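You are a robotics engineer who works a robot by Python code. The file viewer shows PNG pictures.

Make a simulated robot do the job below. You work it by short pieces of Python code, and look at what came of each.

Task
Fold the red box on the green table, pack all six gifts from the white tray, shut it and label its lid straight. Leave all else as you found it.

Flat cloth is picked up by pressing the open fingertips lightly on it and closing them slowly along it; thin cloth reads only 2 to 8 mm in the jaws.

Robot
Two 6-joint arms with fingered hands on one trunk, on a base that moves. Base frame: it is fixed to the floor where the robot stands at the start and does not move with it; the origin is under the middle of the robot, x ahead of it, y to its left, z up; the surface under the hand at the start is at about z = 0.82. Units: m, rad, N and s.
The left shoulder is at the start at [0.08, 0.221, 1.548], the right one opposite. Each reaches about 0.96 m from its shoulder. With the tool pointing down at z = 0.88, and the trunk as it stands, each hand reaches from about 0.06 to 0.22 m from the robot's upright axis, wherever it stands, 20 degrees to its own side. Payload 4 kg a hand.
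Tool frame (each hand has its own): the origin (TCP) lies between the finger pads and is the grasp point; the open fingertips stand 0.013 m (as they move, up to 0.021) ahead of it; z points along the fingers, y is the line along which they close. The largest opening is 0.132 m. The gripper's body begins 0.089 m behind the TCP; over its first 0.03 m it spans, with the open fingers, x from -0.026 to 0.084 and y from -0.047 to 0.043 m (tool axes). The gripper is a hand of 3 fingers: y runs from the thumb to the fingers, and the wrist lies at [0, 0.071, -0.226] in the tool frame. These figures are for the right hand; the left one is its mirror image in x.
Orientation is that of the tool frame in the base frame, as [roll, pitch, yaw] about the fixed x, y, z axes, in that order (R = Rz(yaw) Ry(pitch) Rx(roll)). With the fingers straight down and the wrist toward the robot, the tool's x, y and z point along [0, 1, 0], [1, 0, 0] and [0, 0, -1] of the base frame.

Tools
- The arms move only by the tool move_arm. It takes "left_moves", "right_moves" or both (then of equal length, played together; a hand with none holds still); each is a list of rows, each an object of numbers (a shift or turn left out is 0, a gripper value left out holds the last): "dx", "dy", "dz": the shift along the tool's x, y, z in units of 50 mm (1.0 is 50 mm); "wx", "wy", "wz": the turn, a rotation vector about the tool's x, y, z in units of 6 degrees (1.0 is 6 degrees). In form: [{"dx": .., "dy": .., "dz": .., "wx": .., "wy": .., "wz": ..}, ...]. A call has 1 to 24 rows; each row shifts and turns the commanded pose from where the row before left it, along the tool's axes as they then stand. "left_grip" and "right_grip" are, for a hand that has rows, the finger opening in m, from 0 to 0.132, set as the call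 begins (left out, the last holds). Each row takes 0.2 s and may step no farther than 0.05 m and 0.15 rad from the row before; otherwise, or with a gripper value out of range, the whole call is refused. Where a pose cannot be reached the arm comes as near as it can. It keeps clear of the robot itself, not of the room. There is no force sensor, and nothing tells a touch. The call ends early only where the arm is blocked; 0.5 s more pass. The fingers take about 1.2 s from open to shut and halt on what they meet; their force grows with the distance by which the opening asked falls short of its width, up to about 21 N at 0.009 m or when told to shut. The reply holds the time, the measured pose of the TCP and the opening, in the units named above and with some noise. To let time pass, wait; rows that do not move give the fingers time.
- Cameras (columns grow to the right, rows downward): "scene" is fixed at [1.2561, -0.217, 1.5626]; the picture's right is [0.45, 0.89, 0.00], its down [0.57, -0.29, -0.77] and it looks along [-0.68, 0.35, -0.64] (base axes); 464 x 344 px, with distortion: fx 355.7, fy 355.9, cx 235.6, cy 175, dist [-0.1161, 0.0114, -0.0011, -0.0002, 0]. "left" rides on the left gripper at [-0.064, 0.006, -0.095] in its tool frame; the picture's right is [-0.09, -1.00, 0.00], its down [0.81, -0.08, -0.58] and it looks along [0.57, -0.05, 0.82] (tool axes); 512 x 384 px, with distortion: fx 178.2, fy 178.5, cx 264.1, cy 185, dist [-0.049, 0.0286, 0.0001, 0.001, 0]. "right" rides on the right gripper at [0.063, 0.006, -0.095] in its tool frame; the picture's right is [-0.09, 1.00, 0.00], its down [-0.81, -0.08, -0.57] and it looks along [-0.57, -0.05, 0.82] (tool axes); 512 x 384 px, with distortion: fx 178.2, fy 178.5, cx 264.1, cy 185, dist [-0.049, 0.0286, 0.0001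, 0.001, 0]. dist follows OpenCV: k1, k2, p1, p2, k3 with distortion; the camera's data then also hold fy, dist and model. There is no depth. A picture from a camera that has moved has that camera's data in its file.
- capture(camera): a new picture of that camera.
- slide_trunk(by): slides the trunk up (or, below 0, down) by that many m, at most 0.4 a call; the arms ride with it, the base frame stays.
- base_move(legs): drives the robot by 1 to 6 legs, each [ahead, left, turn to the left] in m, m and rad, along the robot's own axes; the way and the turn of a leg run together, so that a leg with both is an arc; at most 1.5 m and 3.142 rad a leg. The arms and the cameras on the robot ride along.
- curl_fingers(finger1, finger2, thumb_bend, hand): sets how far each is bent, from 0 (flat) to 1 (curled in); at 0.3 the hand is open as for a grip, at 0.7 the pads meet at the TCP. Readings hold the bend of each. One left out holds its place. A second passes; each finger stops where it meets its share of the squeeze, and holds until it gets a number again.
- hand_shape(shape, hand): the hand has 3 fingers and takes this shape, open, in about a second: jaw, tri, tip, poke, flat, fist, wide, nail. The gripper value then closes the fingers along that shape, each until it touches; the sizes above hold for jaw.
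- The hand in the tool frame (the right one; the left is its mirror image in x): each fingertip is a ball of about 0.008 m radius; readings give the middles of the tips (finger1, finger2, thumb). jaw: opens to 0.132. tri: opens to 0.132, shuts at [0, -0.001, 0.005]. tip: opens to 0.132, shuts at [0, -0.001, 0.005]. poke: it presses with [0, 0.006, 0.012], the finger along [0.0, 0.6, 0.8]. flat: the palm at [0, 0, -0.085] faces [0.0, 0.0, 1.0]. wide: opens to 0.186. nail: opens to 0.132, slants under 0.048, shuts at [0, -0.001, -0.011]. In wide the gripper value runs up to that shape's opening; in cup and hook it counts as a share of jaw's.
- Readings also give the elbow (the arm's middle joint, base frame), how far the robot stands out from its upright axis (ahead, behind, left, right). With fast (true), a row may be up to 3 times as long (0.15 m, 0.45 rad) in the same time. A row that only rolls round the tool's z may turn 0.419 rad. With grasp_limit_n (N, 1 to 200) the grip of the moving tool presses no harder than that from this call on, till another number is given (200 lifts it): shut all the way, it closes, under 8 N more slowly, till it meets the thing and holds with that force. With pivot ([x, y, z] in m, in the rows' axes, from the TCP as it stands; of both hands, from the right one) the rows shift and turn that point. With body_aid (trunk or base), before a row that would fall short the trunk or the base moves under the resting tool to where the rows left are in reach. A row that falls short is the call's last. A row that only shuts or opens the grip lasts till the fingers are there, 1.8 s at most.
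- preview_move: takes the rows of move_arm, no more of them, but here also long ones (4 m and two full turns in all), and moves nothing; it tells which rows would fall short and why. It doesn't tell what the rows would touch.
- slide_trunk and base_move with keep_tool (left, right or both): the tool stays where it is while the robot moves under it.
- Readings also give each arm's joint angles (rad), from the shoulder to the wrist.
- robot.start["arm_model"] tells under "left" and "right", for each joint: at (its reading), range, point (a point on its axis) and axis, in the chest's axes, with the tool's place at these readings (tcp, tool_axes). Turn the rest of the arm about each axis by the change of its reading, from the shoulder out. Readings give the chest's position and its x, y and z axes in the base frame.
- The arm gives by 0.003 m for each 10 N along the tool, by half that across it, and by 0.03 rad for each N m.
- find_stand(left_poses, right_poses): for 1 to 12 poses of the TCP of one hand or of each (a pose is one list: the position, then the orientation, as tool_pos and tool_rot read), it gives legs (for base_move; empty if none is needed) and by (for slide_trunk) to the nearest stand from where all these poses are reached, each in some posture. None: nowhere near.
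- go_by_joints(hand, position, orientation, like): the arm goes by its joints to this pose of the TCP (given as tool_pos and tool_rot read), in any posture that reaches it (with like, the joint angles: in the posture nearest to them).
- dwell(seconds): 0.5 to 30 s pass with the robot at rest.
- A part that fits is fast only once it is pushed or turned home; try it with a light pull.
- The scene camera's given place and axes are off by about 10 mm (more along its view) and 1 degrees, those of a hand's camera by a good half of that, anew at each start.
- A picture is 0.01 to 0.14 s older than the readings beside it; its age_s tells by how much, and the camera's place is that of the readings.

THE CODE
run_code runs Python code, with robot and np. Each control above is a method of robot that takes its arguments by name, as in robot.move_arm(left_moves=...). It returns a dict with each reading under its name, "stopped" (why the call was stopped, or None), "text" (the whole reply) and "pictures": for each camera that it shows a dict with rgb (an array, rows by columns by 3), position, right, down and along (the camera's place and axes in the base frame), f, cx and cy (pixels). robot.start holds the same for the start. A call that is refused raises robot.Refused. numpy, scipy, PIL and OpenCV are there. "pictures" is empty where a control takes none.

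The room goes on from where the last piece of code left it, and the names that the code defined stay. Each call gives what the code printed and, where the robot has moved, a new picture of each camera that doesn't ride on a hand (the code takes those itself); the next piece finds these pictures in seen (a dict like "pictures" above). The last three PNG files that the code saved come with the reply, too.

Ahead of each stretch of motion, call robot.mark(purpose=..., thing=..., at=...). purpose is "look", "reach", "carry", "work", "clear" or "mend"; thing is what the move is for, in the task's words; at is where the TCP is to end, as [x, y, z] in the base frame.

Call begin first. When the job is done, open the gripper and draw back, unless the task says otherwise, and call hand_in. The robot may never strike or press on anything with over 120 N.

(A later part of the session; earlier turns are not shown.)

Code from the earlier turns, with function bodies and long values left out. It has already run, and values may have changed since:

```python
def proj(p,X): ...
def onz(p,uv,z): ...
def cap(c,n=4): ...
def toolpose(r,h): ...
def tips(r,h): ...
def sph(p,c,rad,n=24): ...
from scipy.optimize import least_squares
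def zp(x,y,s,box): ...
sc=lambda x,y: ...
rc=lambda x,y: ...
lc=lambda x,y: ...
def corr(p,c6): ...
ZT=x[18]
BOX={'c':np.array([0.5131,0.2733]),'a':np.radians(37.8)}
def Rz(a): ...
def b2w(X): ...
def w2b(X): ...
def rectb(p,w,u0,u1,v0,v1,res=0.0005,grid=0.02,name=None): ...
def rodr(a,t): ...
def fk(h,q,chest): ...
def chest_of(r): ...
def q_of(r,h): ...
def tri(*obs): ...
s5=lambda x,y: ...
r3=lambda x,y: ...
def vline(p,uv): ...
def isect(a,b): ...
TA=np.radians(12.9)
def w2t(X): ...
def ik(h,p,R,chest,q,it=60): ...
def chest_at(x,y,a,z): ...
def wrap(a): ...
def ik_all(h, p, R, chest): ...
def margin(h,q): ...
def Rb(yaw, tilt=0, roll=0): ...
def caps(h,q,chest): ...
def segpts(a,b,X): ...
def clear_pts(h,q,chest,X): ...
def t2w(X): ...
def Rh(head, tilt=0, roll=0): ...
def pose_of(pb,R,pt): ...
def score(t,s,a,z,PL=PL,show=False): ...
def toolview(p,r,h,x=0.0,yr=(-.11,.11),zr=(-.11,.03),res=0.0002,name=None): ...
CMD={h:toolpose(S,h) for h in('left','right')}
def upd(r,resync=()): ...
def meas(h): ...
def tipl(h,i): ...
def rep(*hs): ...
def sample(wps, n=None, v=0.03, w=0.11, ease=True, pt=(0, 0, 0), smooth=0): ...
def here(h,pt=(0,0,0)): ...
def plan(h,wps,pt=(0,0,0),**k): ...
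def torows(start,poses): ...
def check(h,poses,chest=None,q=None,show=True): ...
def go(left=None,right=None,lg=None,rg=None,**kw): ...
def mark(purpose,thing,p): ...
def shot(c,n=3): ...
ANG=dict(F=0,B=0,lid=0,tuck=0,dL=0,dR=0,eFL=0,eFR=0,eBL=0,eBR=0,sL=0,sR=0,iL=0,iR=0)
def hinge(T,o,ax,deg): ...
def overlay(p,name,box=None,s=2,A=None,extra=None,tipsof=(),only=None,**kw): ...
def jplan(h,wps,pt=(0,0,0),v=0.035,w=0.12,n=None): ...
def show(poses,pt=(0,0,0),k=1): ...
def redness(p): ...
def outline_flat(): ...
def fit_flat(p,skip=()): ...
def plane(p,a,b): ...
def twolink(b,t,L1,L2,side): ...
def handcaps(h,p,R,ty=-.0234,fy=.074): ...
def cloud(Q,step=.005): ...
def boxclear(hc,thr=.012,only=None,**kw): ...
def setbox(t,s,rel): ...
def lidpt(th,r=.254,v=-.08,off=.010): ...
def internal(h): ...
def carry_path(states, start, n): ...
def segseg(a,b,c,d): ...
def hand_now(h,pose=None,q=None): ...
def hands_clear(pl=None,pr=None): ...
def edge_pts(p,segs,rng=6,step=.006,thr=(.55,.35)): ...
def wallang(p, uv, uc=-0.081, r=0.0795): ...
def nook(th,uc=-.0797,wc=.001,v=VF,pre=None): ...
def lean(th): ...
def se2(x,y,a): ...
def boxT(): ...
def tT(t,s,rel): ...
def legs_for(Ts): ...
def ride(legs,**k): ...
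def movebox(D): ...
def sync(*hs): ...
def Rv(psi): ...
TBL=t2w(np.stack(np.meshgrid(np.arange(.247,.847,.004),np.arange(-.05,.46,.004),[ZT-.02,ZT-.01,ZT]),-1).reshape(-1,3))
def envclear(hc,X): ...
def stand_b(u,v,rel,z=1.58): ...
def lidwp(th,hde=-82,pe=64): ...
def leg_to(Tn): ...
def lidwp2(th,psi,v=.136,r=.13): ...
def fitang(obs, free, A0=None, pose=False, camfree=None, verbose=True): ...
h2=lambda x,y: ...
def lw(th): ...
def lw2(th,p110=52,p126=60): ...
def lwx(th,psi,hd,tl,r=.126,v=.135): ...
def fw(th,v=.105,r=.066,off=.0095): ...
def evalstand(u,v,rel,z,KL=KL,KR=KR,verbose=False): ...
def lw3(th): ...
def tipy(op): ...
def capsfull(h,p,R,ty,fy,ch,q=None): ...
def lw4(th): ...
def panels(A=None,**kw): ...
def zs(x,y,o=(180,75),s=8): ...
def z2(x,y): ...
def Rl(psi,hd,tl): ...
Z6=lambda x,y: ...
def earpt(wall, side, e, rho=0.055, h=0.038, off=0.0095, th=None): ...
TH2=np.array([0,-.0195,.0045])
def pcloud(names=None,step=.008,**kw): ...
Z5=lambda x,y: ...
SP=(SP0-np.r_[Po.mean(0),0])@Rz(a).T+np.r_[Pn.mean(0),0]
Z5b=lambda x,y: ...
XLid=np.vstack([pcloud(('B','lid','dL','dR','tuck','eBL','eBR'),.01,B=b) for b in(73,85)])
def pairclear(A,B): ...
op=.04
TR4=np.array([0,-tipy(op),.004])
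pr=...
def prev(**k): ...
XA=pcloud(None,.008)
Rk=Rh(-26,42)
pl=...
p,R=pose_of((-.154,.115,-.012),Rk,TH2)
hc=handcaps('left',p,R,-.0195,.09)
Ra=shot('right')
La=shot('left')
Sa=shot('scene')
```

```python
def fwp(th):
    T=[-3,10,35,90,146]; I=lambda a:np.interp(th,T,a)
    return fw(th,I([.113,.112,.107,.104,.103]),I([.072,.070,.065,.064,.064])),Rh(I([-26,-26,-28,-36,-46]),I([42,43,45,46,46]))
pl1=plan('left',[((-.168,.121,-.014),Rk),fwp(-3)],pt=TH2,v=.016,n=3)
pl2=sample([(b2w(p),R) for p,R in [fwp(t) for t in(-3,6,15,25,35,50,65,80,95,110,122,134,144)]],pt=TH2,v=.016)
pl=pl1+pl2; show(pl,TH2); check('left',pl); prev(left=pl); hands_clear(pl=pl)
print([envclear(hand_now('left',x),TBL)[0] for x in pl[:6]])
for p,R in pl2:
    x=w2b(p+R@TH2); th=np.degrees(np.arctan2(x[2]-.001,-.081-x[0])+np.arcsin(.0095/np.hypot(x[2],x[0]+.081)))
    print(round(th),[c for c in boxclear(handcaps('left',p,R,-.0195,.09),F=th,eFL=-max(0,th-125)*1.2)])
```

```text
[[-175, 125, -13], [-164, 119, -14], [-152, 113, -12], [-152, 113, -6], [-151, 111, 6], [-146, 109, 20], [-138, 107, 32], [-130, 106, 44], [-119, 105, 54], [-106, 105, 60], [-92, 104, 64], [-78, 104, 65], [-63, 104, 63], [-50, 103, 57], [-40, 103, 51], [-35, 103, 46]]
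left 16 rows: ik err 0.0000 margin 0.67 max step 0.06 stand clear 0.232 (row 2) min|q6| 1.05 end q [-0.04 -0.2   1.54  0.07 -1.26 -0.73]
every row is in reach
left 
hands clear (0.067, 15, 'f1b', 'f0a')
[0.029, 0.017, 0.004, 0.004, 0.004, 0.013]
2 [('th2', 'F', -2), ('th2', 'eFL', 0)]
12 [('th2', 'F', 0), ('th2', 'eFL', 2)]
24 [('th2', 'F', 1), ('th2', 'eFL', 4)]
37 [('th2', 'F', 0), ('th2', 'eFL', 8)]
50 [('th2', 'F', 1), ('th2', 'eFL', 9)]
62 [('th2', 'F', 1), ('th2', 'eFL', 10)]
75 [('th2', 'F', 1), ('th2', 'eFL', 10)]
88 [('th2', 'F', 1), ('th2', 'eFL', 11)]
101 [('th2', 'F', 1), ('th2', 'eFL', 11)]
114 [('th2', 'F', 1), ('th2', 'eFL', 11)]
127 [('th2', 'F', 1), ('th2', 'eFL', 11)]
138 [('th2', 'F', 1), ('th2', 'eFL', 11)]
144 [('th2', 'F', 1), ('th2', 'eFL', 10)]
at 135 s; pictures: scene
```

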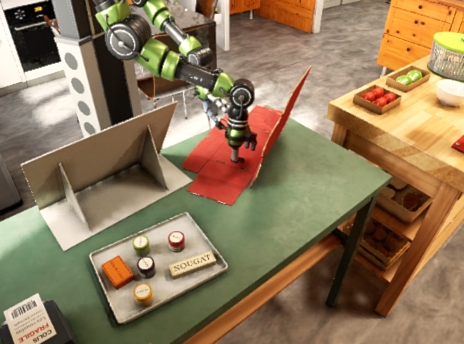

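```python
mark('work','front wall of the red box',pl[-1][0])
r=go(left=pl[:8]); rep()
La=shot('left'); Sa=shot('scene')
overlay(La,'l.png',None,2,tipsof=['left'],F=50); overlay(Sa,'s.png',(150,40,330,220),5,F=50)
```

```text
left tcp(box) [-123.5  102.4   59.1] err [-2.5  1.5 -2.1] [-0.   0.3  0.1] open 0.1016 bend [0.14, 0.14, 0.62] q [-0.22 -0.47  1.73  0.03 -1.18 -0.26]
    tips(box) [[-76.3, 62.0, 124.5], [-64.2, 81.1, 124.4], [-134.6, 108.6, 37.6]] local [[-11.6, 89.4, -3.0], [11.0, 90.0, -2.3], [-0.1, -24.2, 6.2]]
right tcp(box) [ 29.4 -69.6  31.7] err [ 2.1  1.8 10.6] [-0.4  0.  -0.1] open 0.0408 bend [0.58, 0.58, 0.57] q [-0.35  0.29  0.94 -0.23 -1.35 -1.07]
    tips(box) [[21.1, -41.2, 38.7], [45.4, -43.6, 39.5], [25.5, -95.6, 14.8]] local [[12.2, 27.3, 5.3], [-12.2, 28.6, 5.1], [0.2, -31.0, 3.9]]
t 137.6 chest [-0.0023, -0.0249, 1.5794] base [0.0002, -0.0257, 0.628]
at 138 s; pictures: scene, l.png, s.png
```

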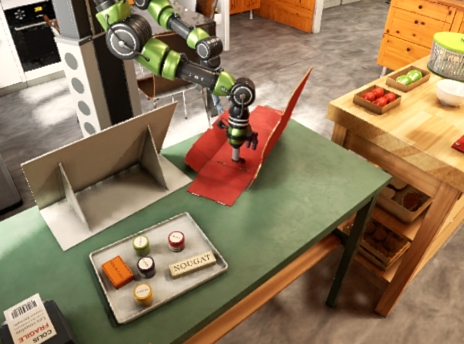

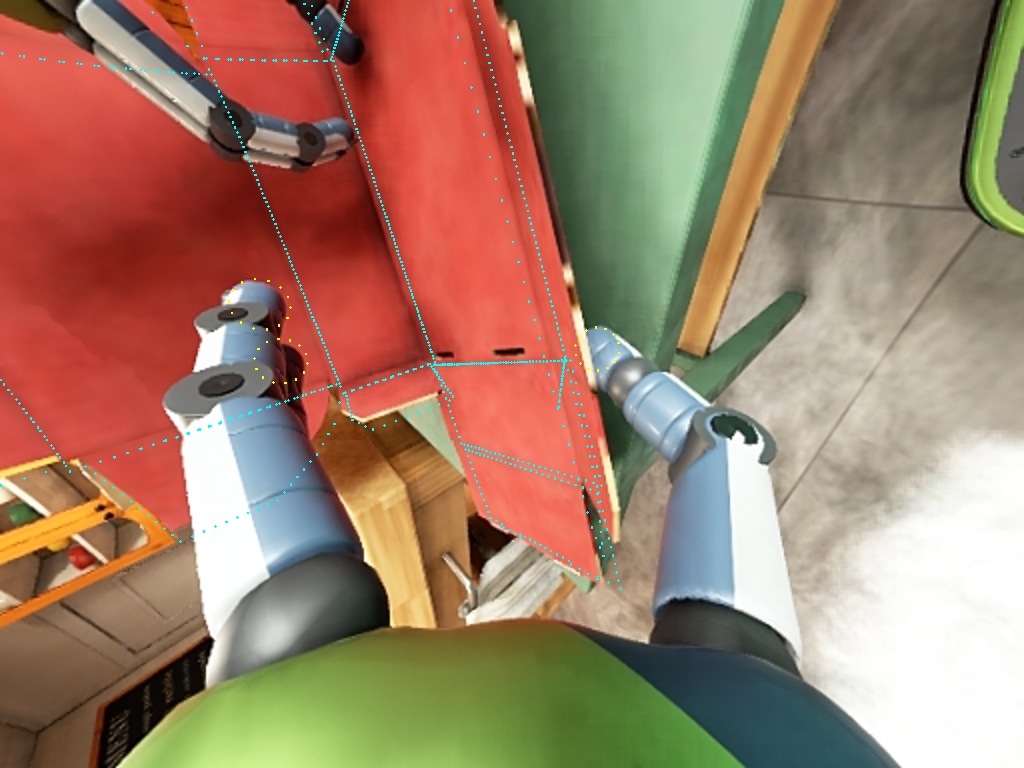

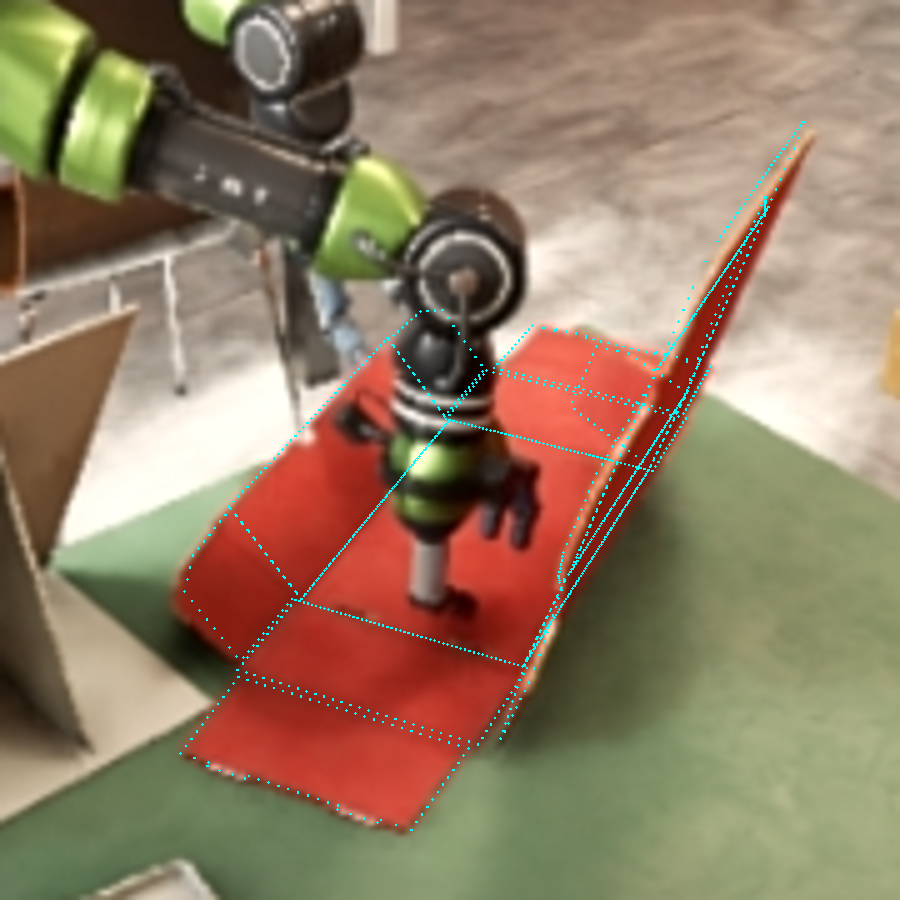

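```python
r=go(left=pl[8:13]); rep()
La=shot('left'); Sa=shot('scene'); Ra=shot('right')
overlay(La,'l.png',None,2,tipsof=['left'],F=110); overlay(Sa,'s.png',(150,40,330,220),5,F=110); overlay(Ra,'r.png',None,2,F=110)
```

```text
left tcp(box) [-56.2  98.   78.5] err [-0.6  1.1 -1.6] [0.2 0.3 0.1] open 0.0988 bend [0.14, 0.14, 0.63] q [-0.08 -0.31  1.68  0.06 -1.29 -0.58]
    tips(box) [[-17.5, 50.2, 144.5], [-2.2, 66.9, 144.4], [-65.3, 105.6, 59.5]] local [[-11.6, 89.4, -3.0], [11.0, 90.0, -2.3], [-0.1, -21.9, 4.8]]
right tcp(box) [ 30.5 -71.4  31.7] err [ 3.2 -0.  10.6] [-0.4 -0.2 -0.1] open 0.0403 bend [0.58, 0.58, 0.57] q [-0.35  0.3   0.94 -0.24 -1.35 -1.07]
    tips(box) [[22.2, -43.0, 38.7], [46.5, -45.4, 39.5], [26.7, -97.4, 14.8]] local [[12.2, 27.3, 5.3], [-12.2, 28.6, 5.1], [0.2, -31.0, 3.9]]
t 139.2 chest [-0.0015, -0.0247, 1.5795] base [0.0002, -0.0258, 0.628]
at 139 s; pictures: scene, l.png, s.png, r.png
```

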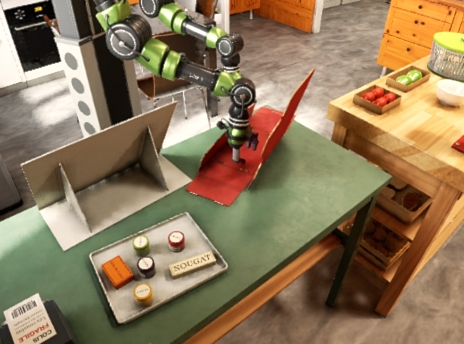

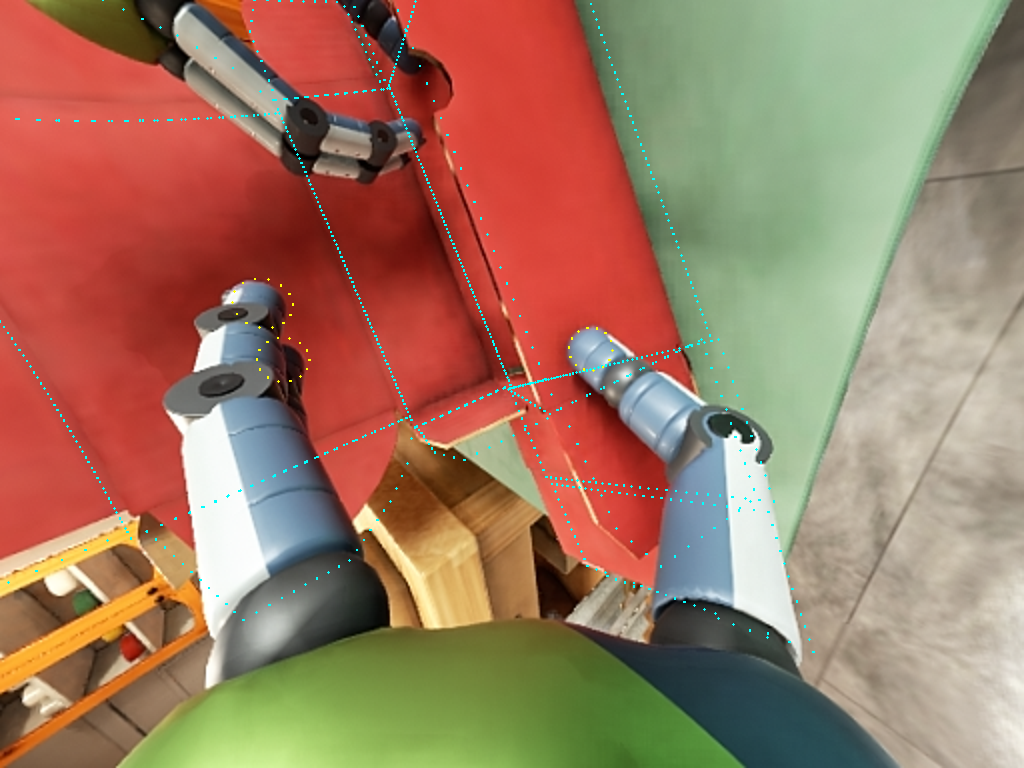

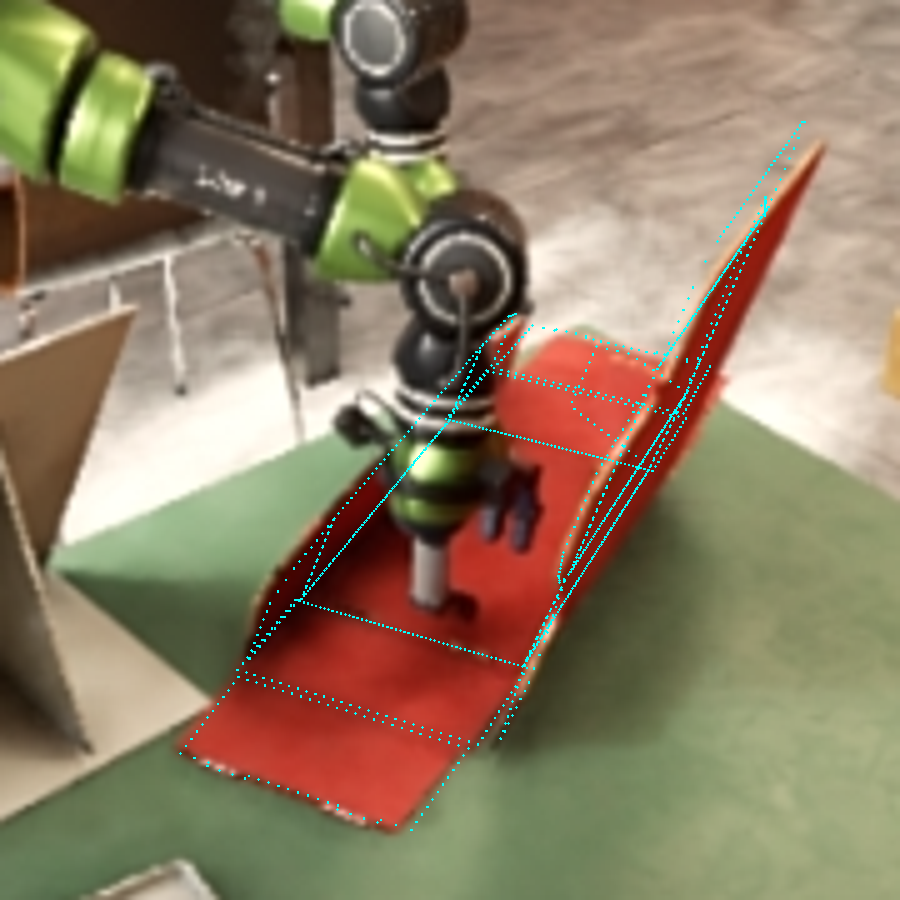

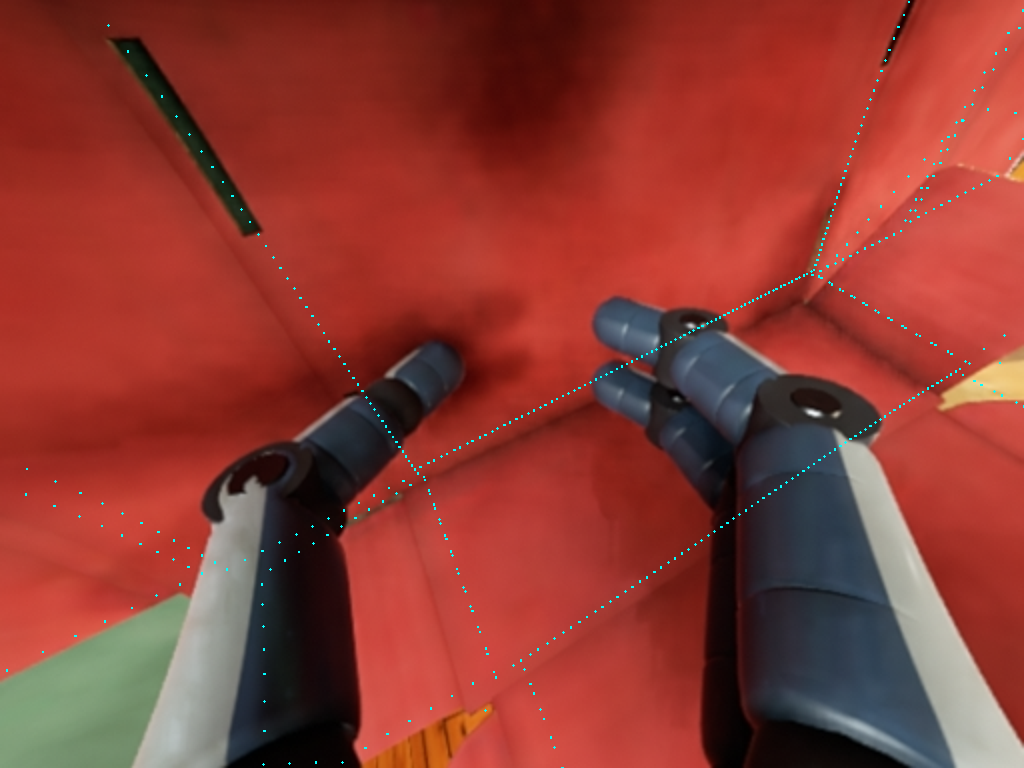

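```python
Z5c=lambda x,y:zs(x,y,(150,40),5)
obs=[(Sa,'iR',1,Z5c(177,746)),(Sa,'iR',10,Z5c(398,832)),(Sa,'iL',10,Z5c(727,379)),(Sa,'iL',1,Z5c(553,335)),(Sa,'tuck',5,Z5c(824,143)),
 (Ra,'base',2,z2(805,303)),(Ra,'B',2,z2(945,403)),(Ra,'B',1,z2(468,713)),(La,'eFL',4,z2(598,522)),(La,'eFL',3,z2(641,556)),(La,'F',3,z2(684,347)),(La,'eBL',4,z2(450,446)),(La,'eBL',3,z2(526,409))]
A3=fitang(obs,['F','eFL','B','lid','eBL'],dict(ANG,F=98,eFL=8),pose=True)
print(w2t(np.r_[BOX['c'],0])[:2],np.degrees(BOX['a']-TA)); rep()
overlay(La,'l.png',None,2,tipsof=['left'],A=A3); overlay(Sa,'s.png',(150,40,330,220),5,A=A3); overlay(Ra,'r.png',None,2,A=A3)
print('plate corner',w2t(onz(Sa,[Z5c(212,707)],ZT+.003)[0]))
```

```text
{'F': (111.2, 4.3), 'eFL': (-4.0, 4.5), 'B': (88.2, 0.8), 'lid': (-20.1, 1.2), 'eBL': (82.4, 1.5)} pose [13.3 -2.7 -2.5] res [-0.7  1.6  0.6  0.9  1.7 -0.8  1.  -1.2  0.3 -0.5 -4.7  4.6  4.4 -5.1 -0.7 -0.8  0.5 -0.8 -0.   0.1  1.5  0.2  3.4 -5.6 -9.2  5.7]
[0.4332 0.1995] 23.23610731237759
left tcp(box) [-73.9  97.6  78.5] err [-0.6  1.1 -1.6] [0.2 0.3 0.1] open 0.0988 bend [0.14, 0.14, 0.63] q [-0.08 -0.31  1.68  0.06 -1.29 -0.58]
    tips(box) [[-33.1, 51.6, 144.5], [-18.6, 68.9, 144.4], [-83.3, 104.7, 59.5]] local [[-11.6, 89.4, -3.0], [11.0, 90.0, -2.3], [-0.1, -21.9, 4.8]]
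right tcp(box) [ 20.2 -67.8  31.7] err [ 3.2  0.1 10.6] [-0.4 -0.3 -0.1] open 0.0403 bend [0.58, 0.58, 0.57] q [-0.35  0.3   0.94 -0.24 -1.35 -1.07]
    tips(box) [[10.6, -39.9, 38.7], [35.0, -41.1, 39.5], [17.5, -93.9, 14.8]] local [[12.2, 27.3, 5.3], [-12.2, 28.6, 5.1], [0.2, -31.0, 3.9]]
t 139.2 chest [-0.0015, -0.0247, 1.5795] base [0.0002, -0.0258, 0.628]
plate corner [ 0.4544 -0.059   0.8223]
at 139 s; pictures: l.png, s.png, r.png
```

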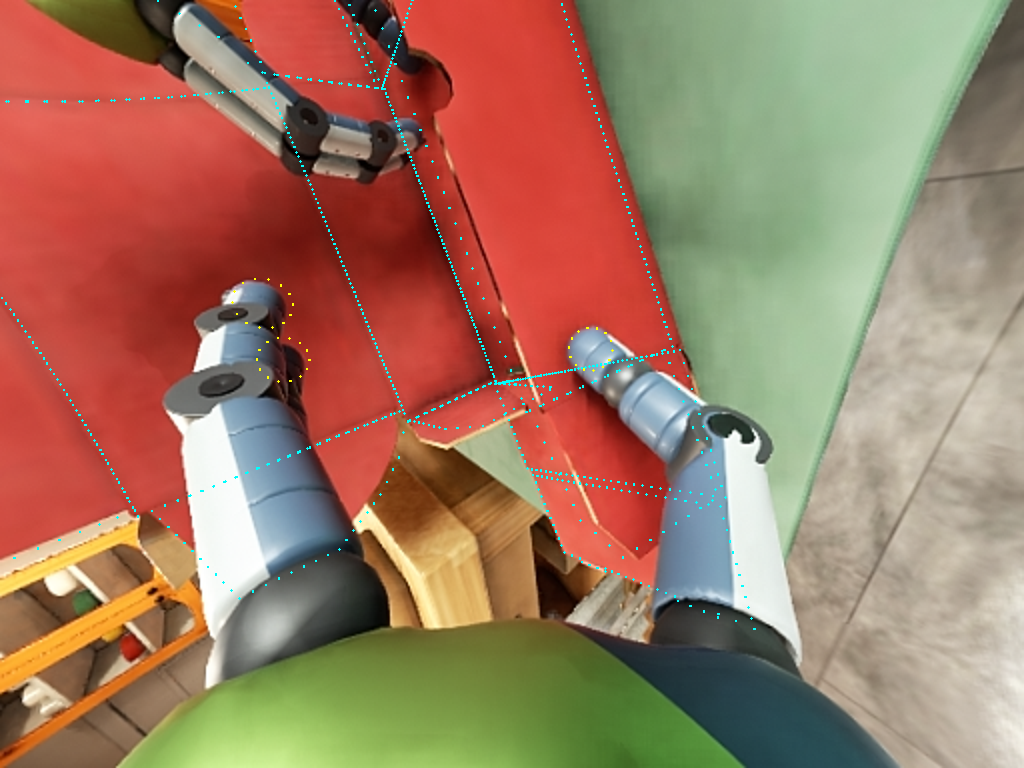

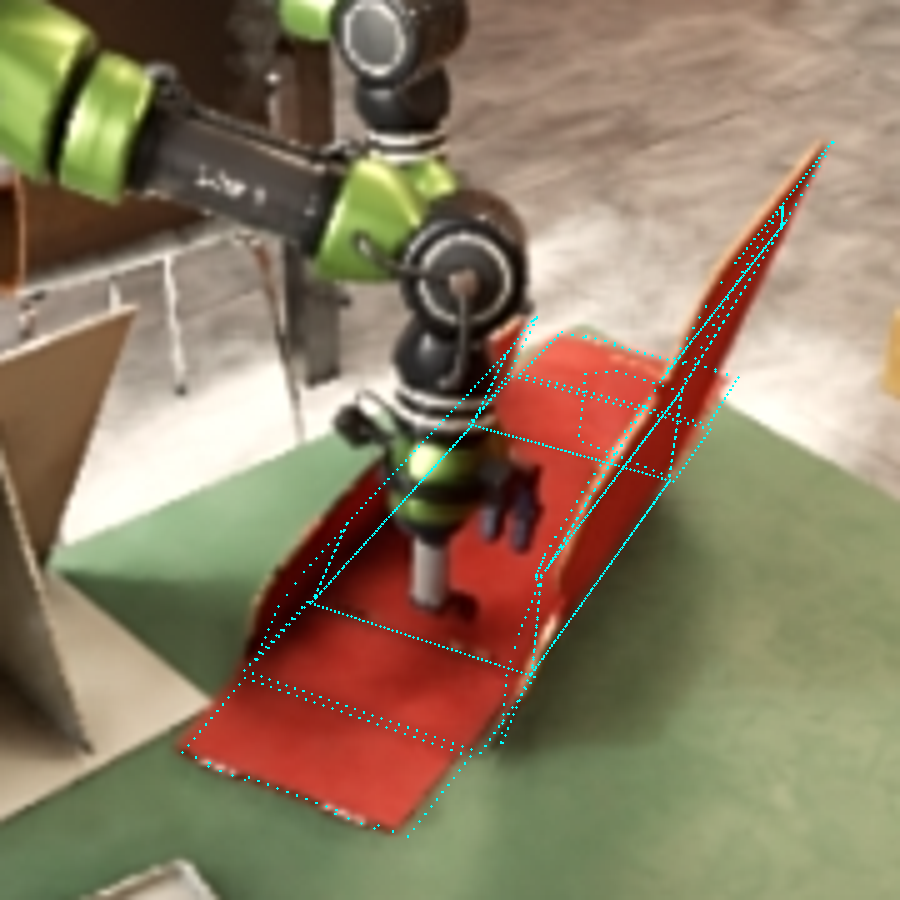

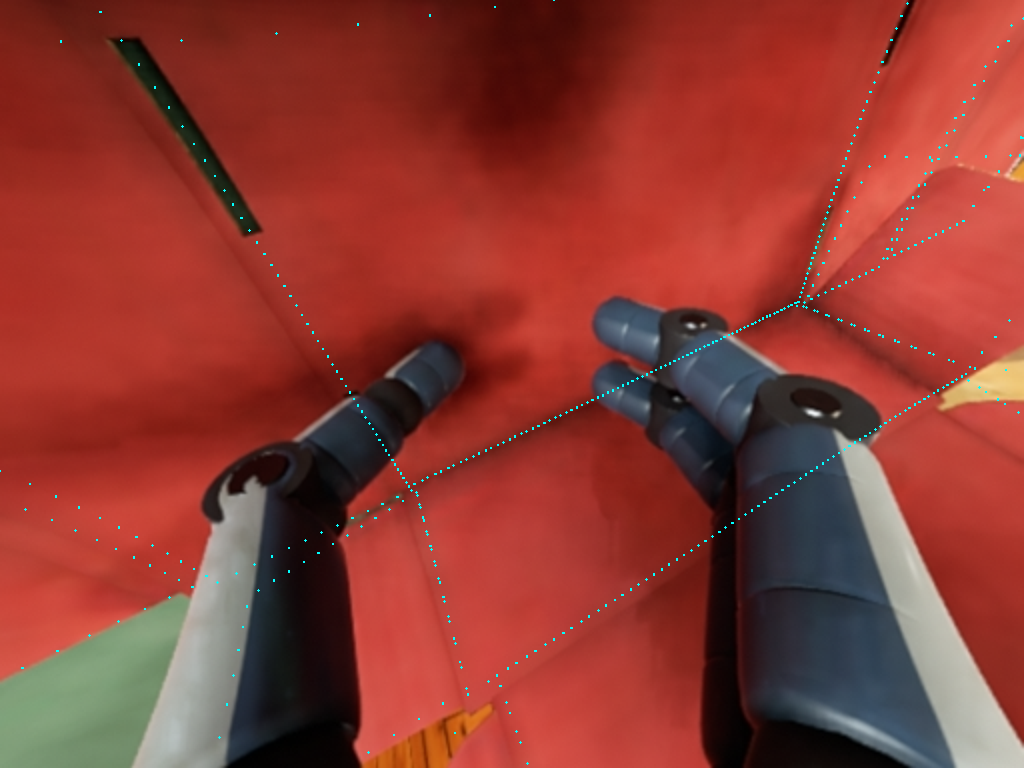

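```python
def fitang(obs,free,A0=None,pose=False,verbose=True,prior=25):
    A=dict(ANG if A0 is None else A0); pics=[]; x0=np.array([A.get(k,0) for k in free],float)
    for o in obs:
        if not any(o[0] is p for p in pics): pics.append(o[0])
    n=len(free)
    def f(x):
        A.update(zip(free,x[:n])); Q=panels(A); d=x[n:n+3]; r=[]
        for p,pn,i,uv in obs:
            k=[j for j,q in enumerate(pics) if q is p][0]; P=np.array(i,float) if pn is None else Q[pn][i]; X=P@Rz(d[2]).T+[d[0],d[1],0]+x[n+3+3*k:n+6+3*k]
            e=(proj(p,b2w(X))-uv)/(0.6 if p['f']>300 else 1.3); m=np.linalg.norm(e)
            r+=list(e if m<2 else e*np.sqrt(4*m-4)/m)
        r+=list(d/([.02,.02,.1] if pose else [.0003,.0003,.001])); r+=list(x[n+3:]/.002); r+=list((x[:n]-x0)/prior); return np.array(r)
    s=least_squares(f,np.r_[x0,np.zeros(3+3*len(pics))],x_scale=np.r_[np.ones(n),np.full(3+3*len(pics),.001)]); f(s.x)
    sd=np.sqrt(np.diag(np.linalg.inv(s.jac.T@s.jac)))
    if verbose: print({k:(round(float(A[k]),1),round(float(e),1)) for k,e in zip(free,sd)},'pose',np.round(s.x[n:n+3]*[1000,1000,57.3],1),'\n res',np.round(np.linalg.norm(s.fun[:2*len(obs)].reshape(-1,2),axis=1),1),'cam',np.round(s.x[n+3:]*1000,1))
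    if pose: d=s.x[n:n+3]; BOX['c']=b2w([d[0],d[1],0])[:2]; BOX['a']+=d[2]; print('box t,s,rel',np.round(w2t(np.r_[BOX['c'],0])[:2],4),round(np.degrees(BOX['a']-TA),2))
    return {k:float(v) for k,v in A.items()}
obs=obs[:-2]+[(La,'eBL',3,z2(450,446)),(La,'eBL',2,z2(526,409))]
A3=fitang(obs,['F','eFL','B','lid','eBL'],dict(ANG,F=98,eFL=8),pose=True); rep()
overlay(La,'l.png',None,2,tipsof=['left'],A=A3); overlay(Sa,'s.png',(150,40,330,220),5,A=A3); overlay(Ra,'r.png',None,2,A=A3)
```

```text
{'F': (106.4, 3.5), 'eFL': (-2.0, 3.5), 'B': (71.4, 0.8), 'lid': (2.3, 1.2), 'eBL': (78.5, 1.2)} pose [-5.6 -1.2 -0.1] 
 res [2.1 1.  1.4 1.2 1.6 1.8 0.8 1.2 0.3 1.4 1.5 0.6 1.3] cam [-1.4  1.6 -2.   0.7 -2.7  3.7  0.6  1.  -2.5]
box t,s,rel [0.4285 0.1962] 23.1
left tcp(box) [-68.5  98.6  78.5] err [-0.6  1.1 -1.6] [0.2 0.3 0.1] open 0.0988 bend [0.14, 0.14, 0.63] q [-0.08 -0.31  1.68  0.06 -1.29 -0.58]
    tips(box) [[-27.7, 52.7, 144.5], [-13.2, 70.1, 144.4], [-78.0, 105.8, 59.5]] local [[-11.6, 89.4, -3.0], [11.0, 90.0, -2.3], [-0.1, -21.9, 4.8]]
right tcp(box) [ 25.9 -66.5  31.7] err [ 3.2  0.1 10.6] [-0.4 -0.3 -0.1] open 0.0403 bend [0.58, 0.58, 0.57] q [-0.35  0.3   0.94 -0.24 -1.35 -1.07]
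    tips(box) [[16.3, -38.6, 38.7], [40.7, -39.8, 39.5], [23.3, -92.7, 14.8]] local [[12.2, 27.3, 5.3], [-12.2, 28.6, 5.1], [0.2, -31.0, 3.9]]
t 139.2 chest [-0.0015, -0.0247, 1.5795] base [0.0002, -0.0258, 0.628]
at 139 s; pictures: l.png, s.png, r.png
```

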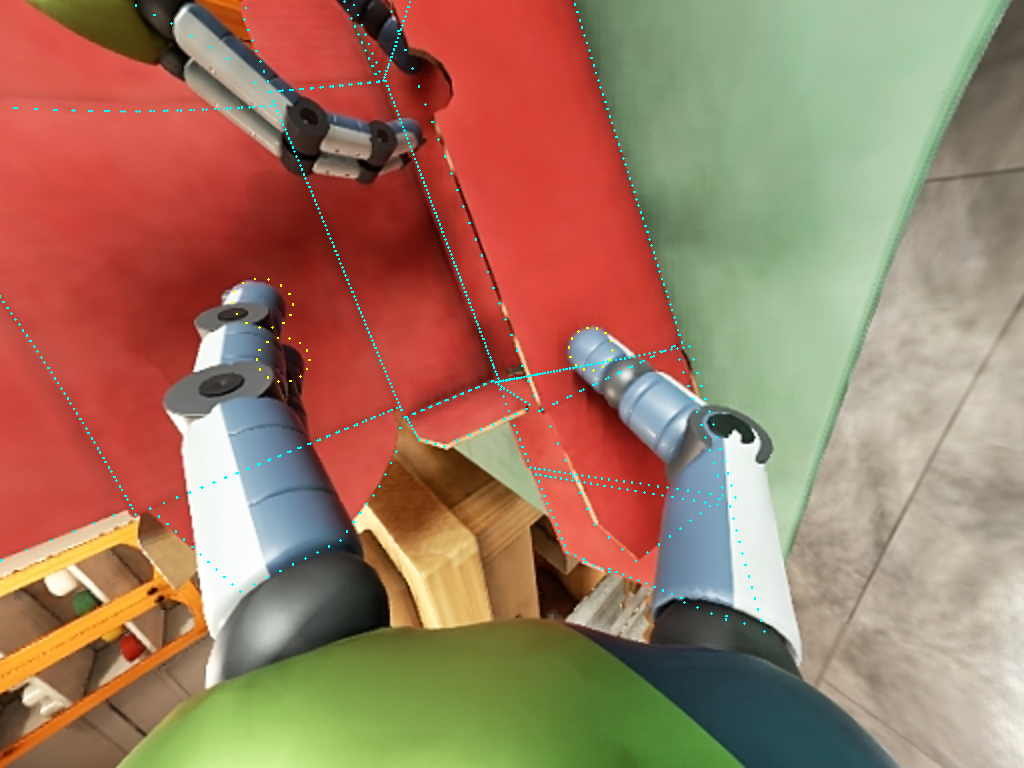

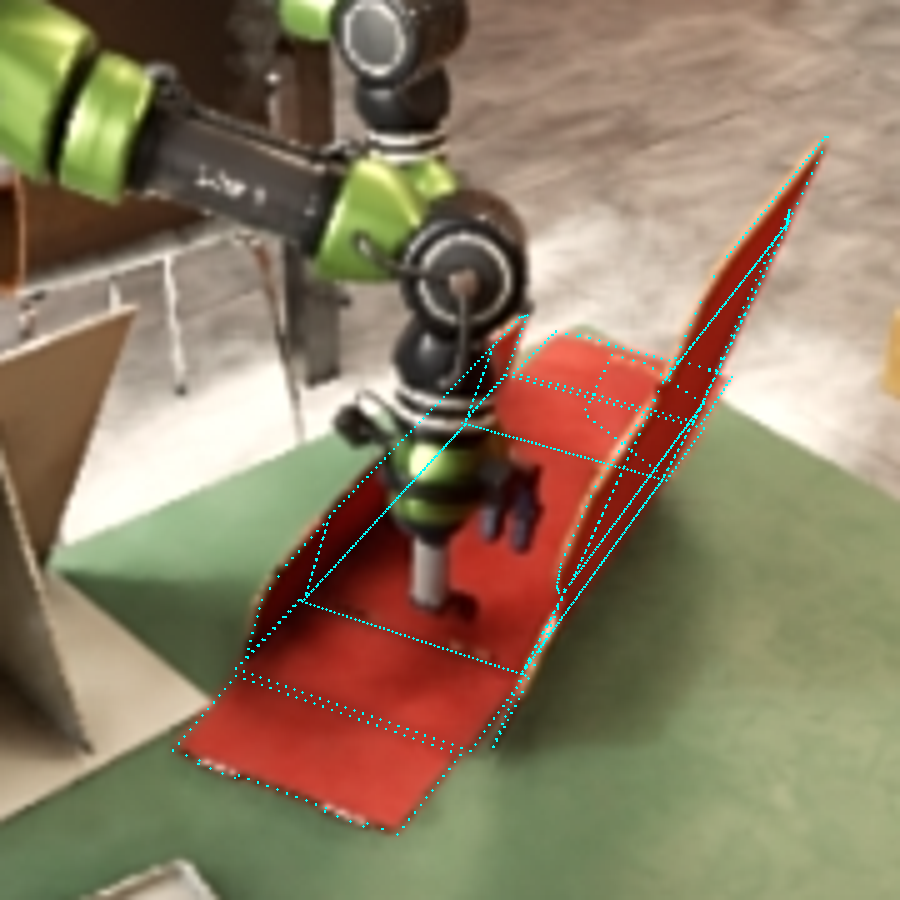

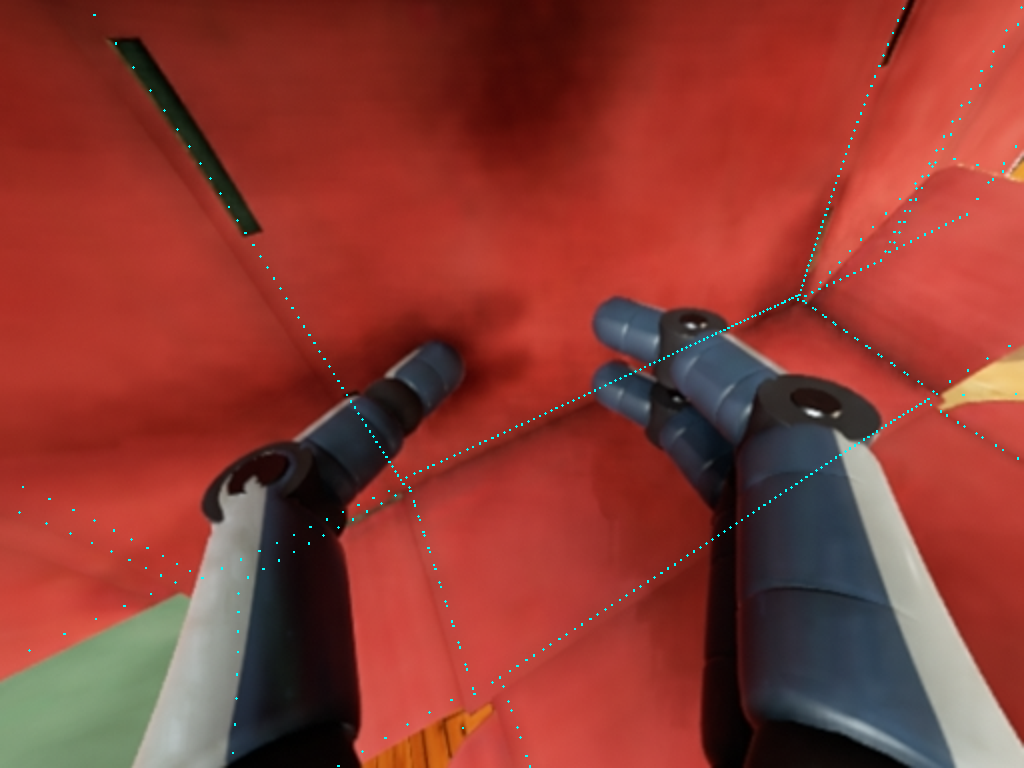

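```python
ANG.update(B=71.5,eBL=77)
def fwq(th,r,du,v=.105): return np.array(fw(th,v,r))+[du,0,0]
W=[(fwq(114,.061,-.001),Rh(-39,46)),(fwq(126,.059,-.002),Rh(-42,46)),(fwq(137,.0575,-.003),Rh(-44,46)),(fwq(145,.0565,-.003),Rh(-45,46))]
pl=plan('left',W,pt=TH2,v=.013); show(pl,TH2); check('left',pl); prev(left=pl); hands_clear(pl=pl)
mark('work','front wall of the red box',pl[-1][0])
r=go(left=pl); rep()
La=shot('left'); Sa=shot('scene'); Ra=shot('right')
kw=dict(F=142,eFL=-20,eFR=-20)
overlay(La,'l.png',None,2,tipsof=['left'],**kw); overlay(Sa,'s.png',(150,40,330,220),5,**kw); overlay(Ra,'r.png',None,2,**kw)
```

```text
[[-71, 104, 62], [-62, 105, 58], [-53, 105, 52], [-47, 105, 45], [-43, 105, 41]]
left 5 rows: ik err 0.0000 margin 0.72 max step 0.06 stand clear 0.268 (row 0) min|q6| 1.25 end q [-0.03 -0.18  1.5   0.08 -1.25 -0.78]
every row is in reach
left 
hands clear (0.064, 4, 'f1b', 'f0a')
left tcp(box) [-38.5  96.3  59.3] err [-2.7 -1.4  1. ] [0.4 0.4 0.2] open 0.093 bend [0.14, 0.14, 0.64] q [-0.04 -0.19  1.53  0.07 -1.26 -0.76]
    tips(box) [[-3.7, 45.4, 125.1], [12.8, 60.8, 125.1], [-45.6, 103.5, 45.0]] local [[-11.6, 89.4, -3.0], [11.0, 90.0, -2.3], [0.1, -17.2, 2.9]]
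right tcp(box) [ 27.5 -68.   31.6] err [ 4.7 -1.3 10.5] [-0.7 -0.6  0. ] open 0.0402 bend [0.58, 0.58, 0.57] q [-0.35  0.3   0.94 -0.24 -1.34 -1.07]
    tips(box) [[17.7, -40.1, 38.4], [42.1, -41.2, 39.4], [25.1, -93.9, 15.3]] local [[12.2, 27.3, 5.3], [-12.2, 28.6, 5.1], [0.1, -30.5, 3.6]]
t 140.8 chest [-0.0031, -0.0266, 1.5806] base [0.0001, -0.0257, 0.628]
at 141 s; pictures: scene, l.png, s.png, r.png
```

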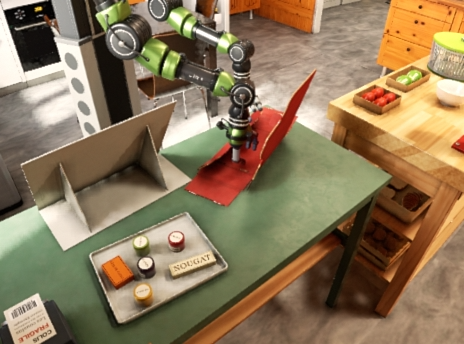

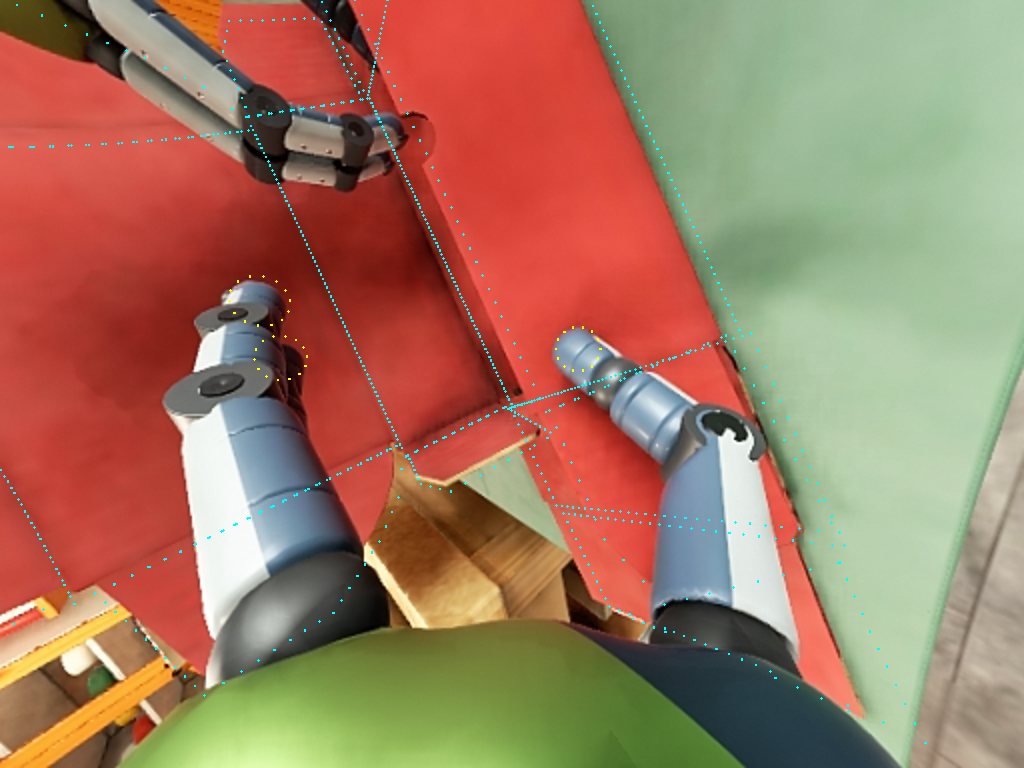

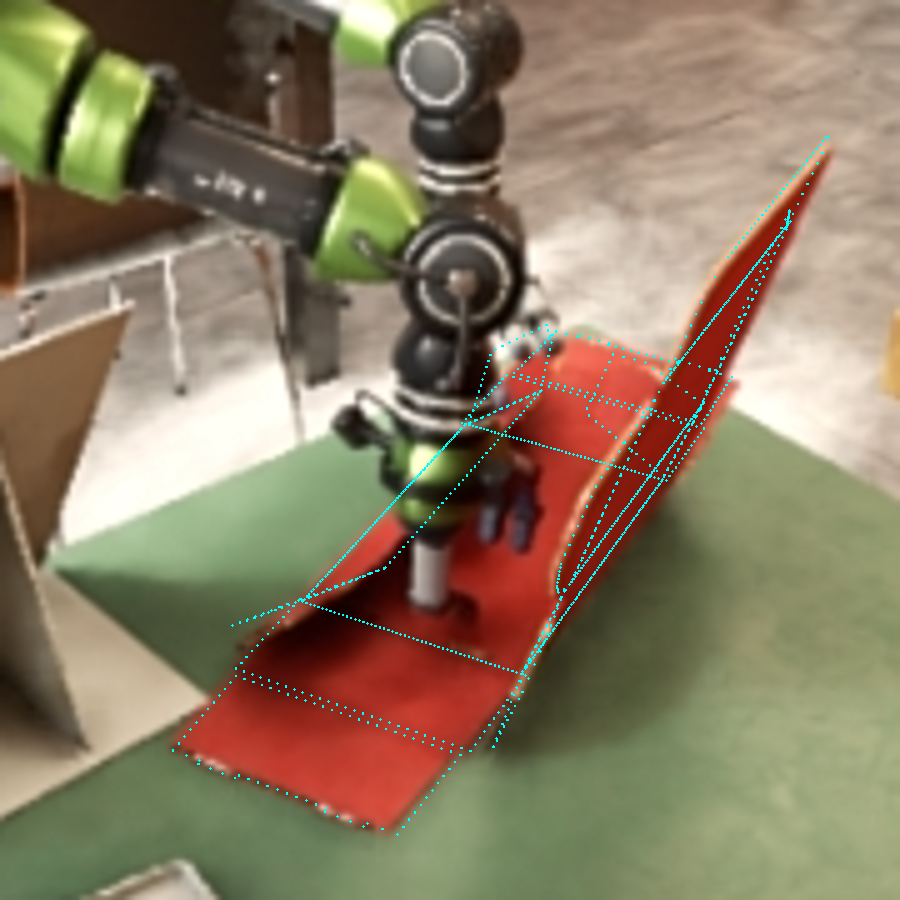

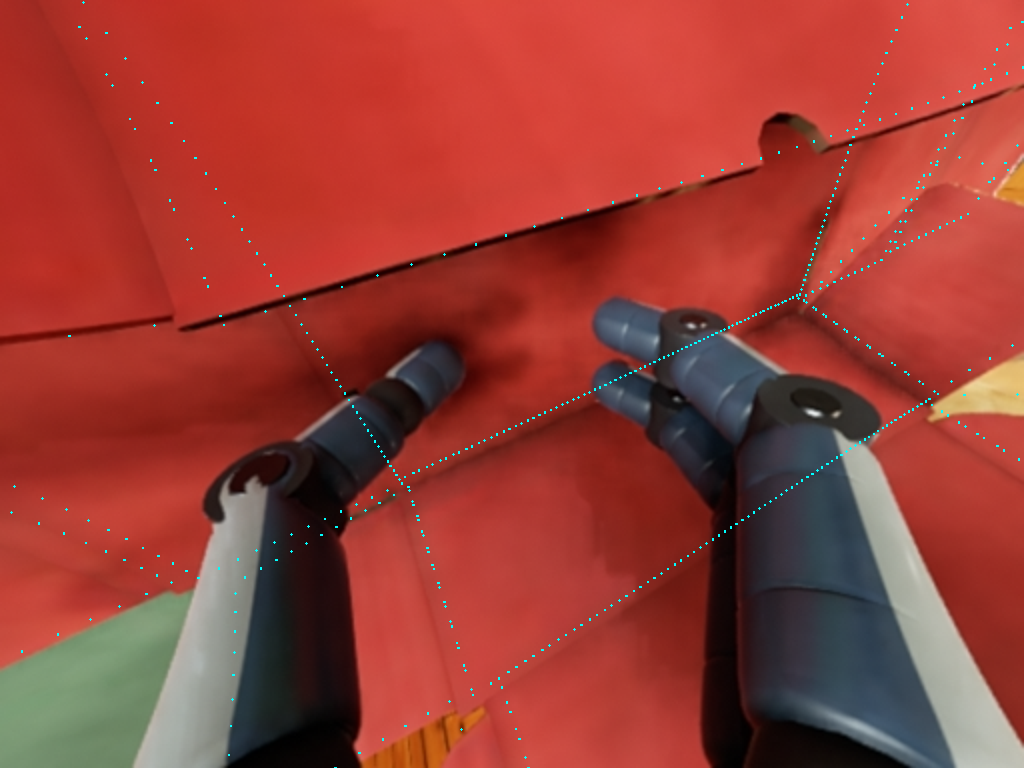

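```python
obs=[(Sa,'iR',1,Z5c(172,744)),(Sa,'iR',10,Z5c(390,833)),(Sa,'iL',10,Z5c(738,384)),(Sa,'tuck',5,Z5c(832,147)),
 (Ra,'base',2,z2(801,311)),(Ra,'B',2,z2(935,412)),(Ra,'B',1,z2(456,716)),(Ra,'F',1,z2(180,328)),(La,'F',3,z2(722,343)),(La,'F',2,z2(527,406)),(La,'iL',1,z2(862,714)),(La,'eBL',3,z2(446,485)),(La,'eBL',2,z2(536,432))]
A3=fitang(obs,['F','B','lid','eBL'],dict(ANG,F=138),pose=True); rep()
overlay(La,'l.png',None,2,tipsof=['left'],A=A3); overlay(Ra,'r.png',None,2,A=A3)
```

```text
{'F': (138.3, 1.1), 'B': (72.9, 0.7), 'lid': (0.5, 1.1), 'eBL': (76.9, 1.0)} pose [ 4.1 -1.5 -1.7] 
 res [1.5 1.1 2.3 1.4 2.3 0.7 1.1 0.4 3.1 2.9 1.3 0.8 0.9] cam [-0.9  1.9 -1.3 -0.7 -1.   2.8  1.6 -0.9 -0.2]
box t,s,rel [0.4329 0.1964] 21.38
left tcp(box) [-45.6  96.6  59.3] err [-2.6 -1.4  1. ] [0.4 0.4 0.2] open 0.093 bend [0.14, 0.14, 0.64] q [-0.04 -0.19  1.53  0.07 -1.26 -0.76]
    tips(box) [[-9.3, 46.7, 125.1], [6.8, 62.6, 125.1], [-52.8, 103.5, 45.0]] local [[-11.6, 89.4, -3.0], [11.0, 90.0, -2.3], [0.1, -17.2, 2.9]]
right tcp(box) [ 25.3 -65.8  31.6] err [ 4.8 -1.2 10.5] [-0.7 -0.6  0. ] open 0.0402 bend [0.58, 0.58, 0.57] q [-0.35  0.3   0.94 -0.24 -1.34 -1.07]
    tips(box) [[14.7, -38.1, 38.4], [39.1, -38.6, 39.4], [23.7, -91.7, 15.3]] local [[12.2, 27.3, 5.3], [-12.2, 28.6, 5.1], [0.1, -30.5, 3.6]]
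t 140.8 chest [-0.0031, -0.0266, 1.5806] base [0.0001, -0.0257, 0.628]
at 141 s; pictures: l.png, r.png
```

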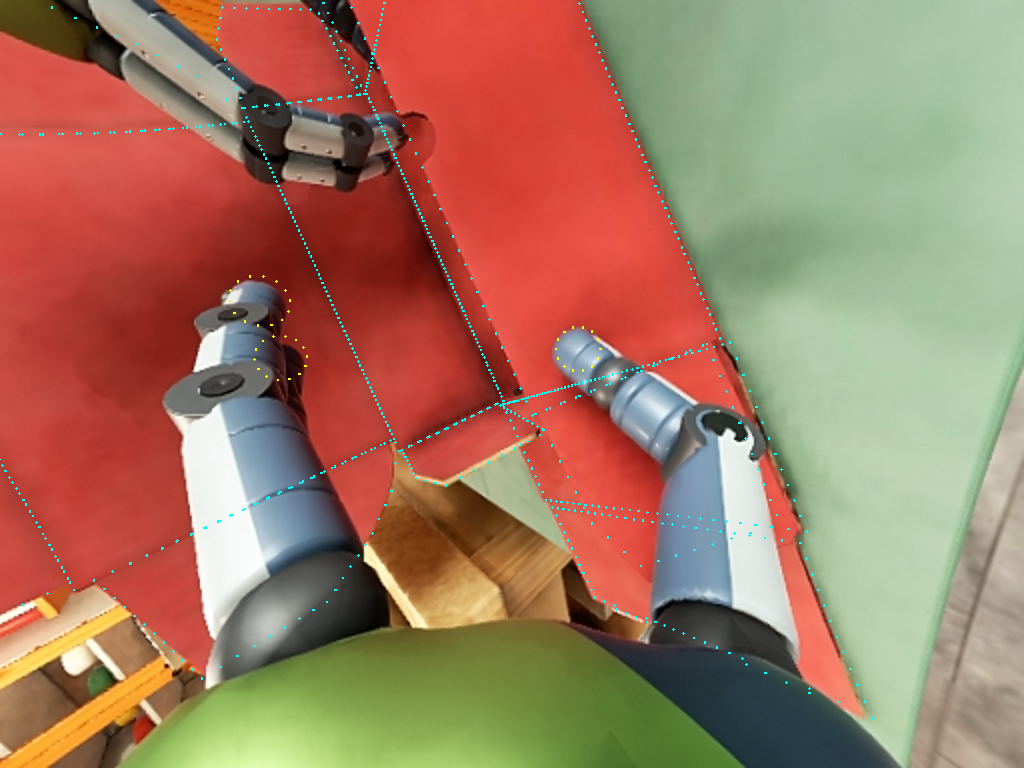

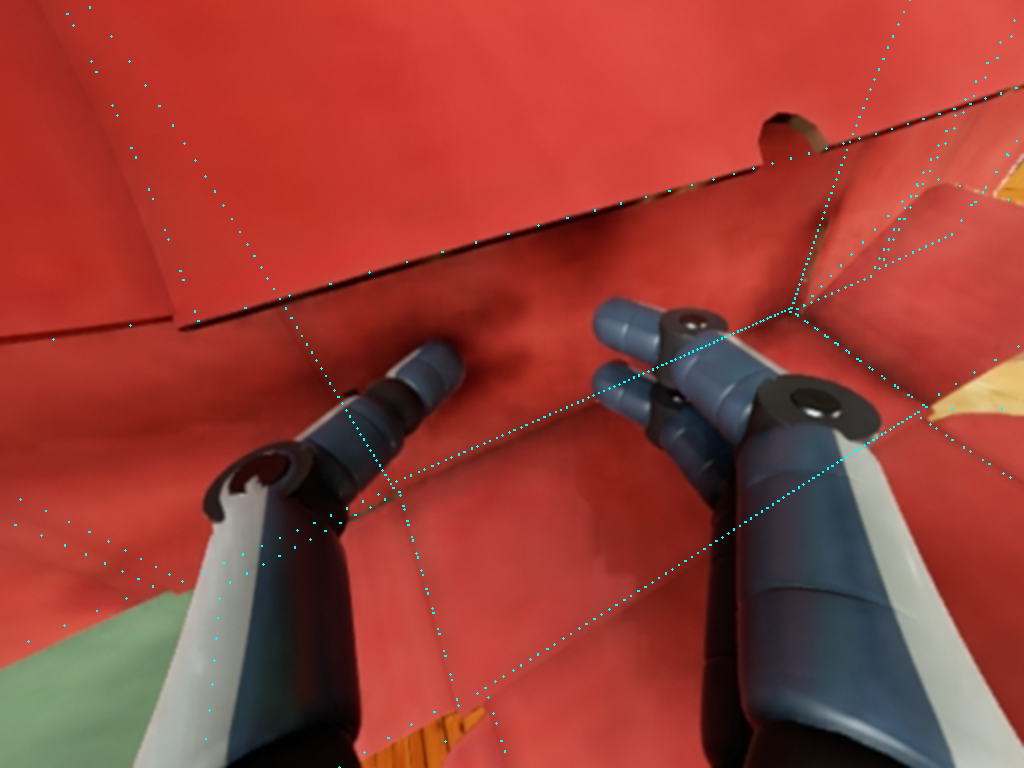

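```python
p0=w2b(here('left',TH2)[0]); R0_=CMD['left'][1]; print(p0)
pl=plan('left',[(p0+[.002,0,-.0105],R0_)],pt=TH2,n=2)
mark('work','front wall of the red box',pl[-1][0])
r=go(left=pl); rep('left'); Ra=shot('right'); La=shot('left'); overlay(Ra,'r0.png',None,2,F=146,eFL=-15,eFR=-15)
```

```text
[-0.0505  0.1051  0.0412]
left tcp(box) [-45.4  98.8  52.6] err [-4.4  0.8  4.8] [0.4 0.1 0.3] open 0.088 bend [0.14, 0.14, 0.65] q [-0.04 -0.18  1.5   0.07 -1.24 -0.76]
    tips(box) [[-9.4, 49.0, 118.6], [6.7, 64.9, 118.6], [-50.8, 104.4, 42.7]] local [[-11.6, 89.4, -3.0], [11.0, 90.0, -2.3], [0.3, -12.5, 1.4]]
t 141.7 chest [-0.0025, -0.0265, 1.5798] base [0.0001, -0.0257, 0.628]
at 142 s; pictures: scene, r0.png
```

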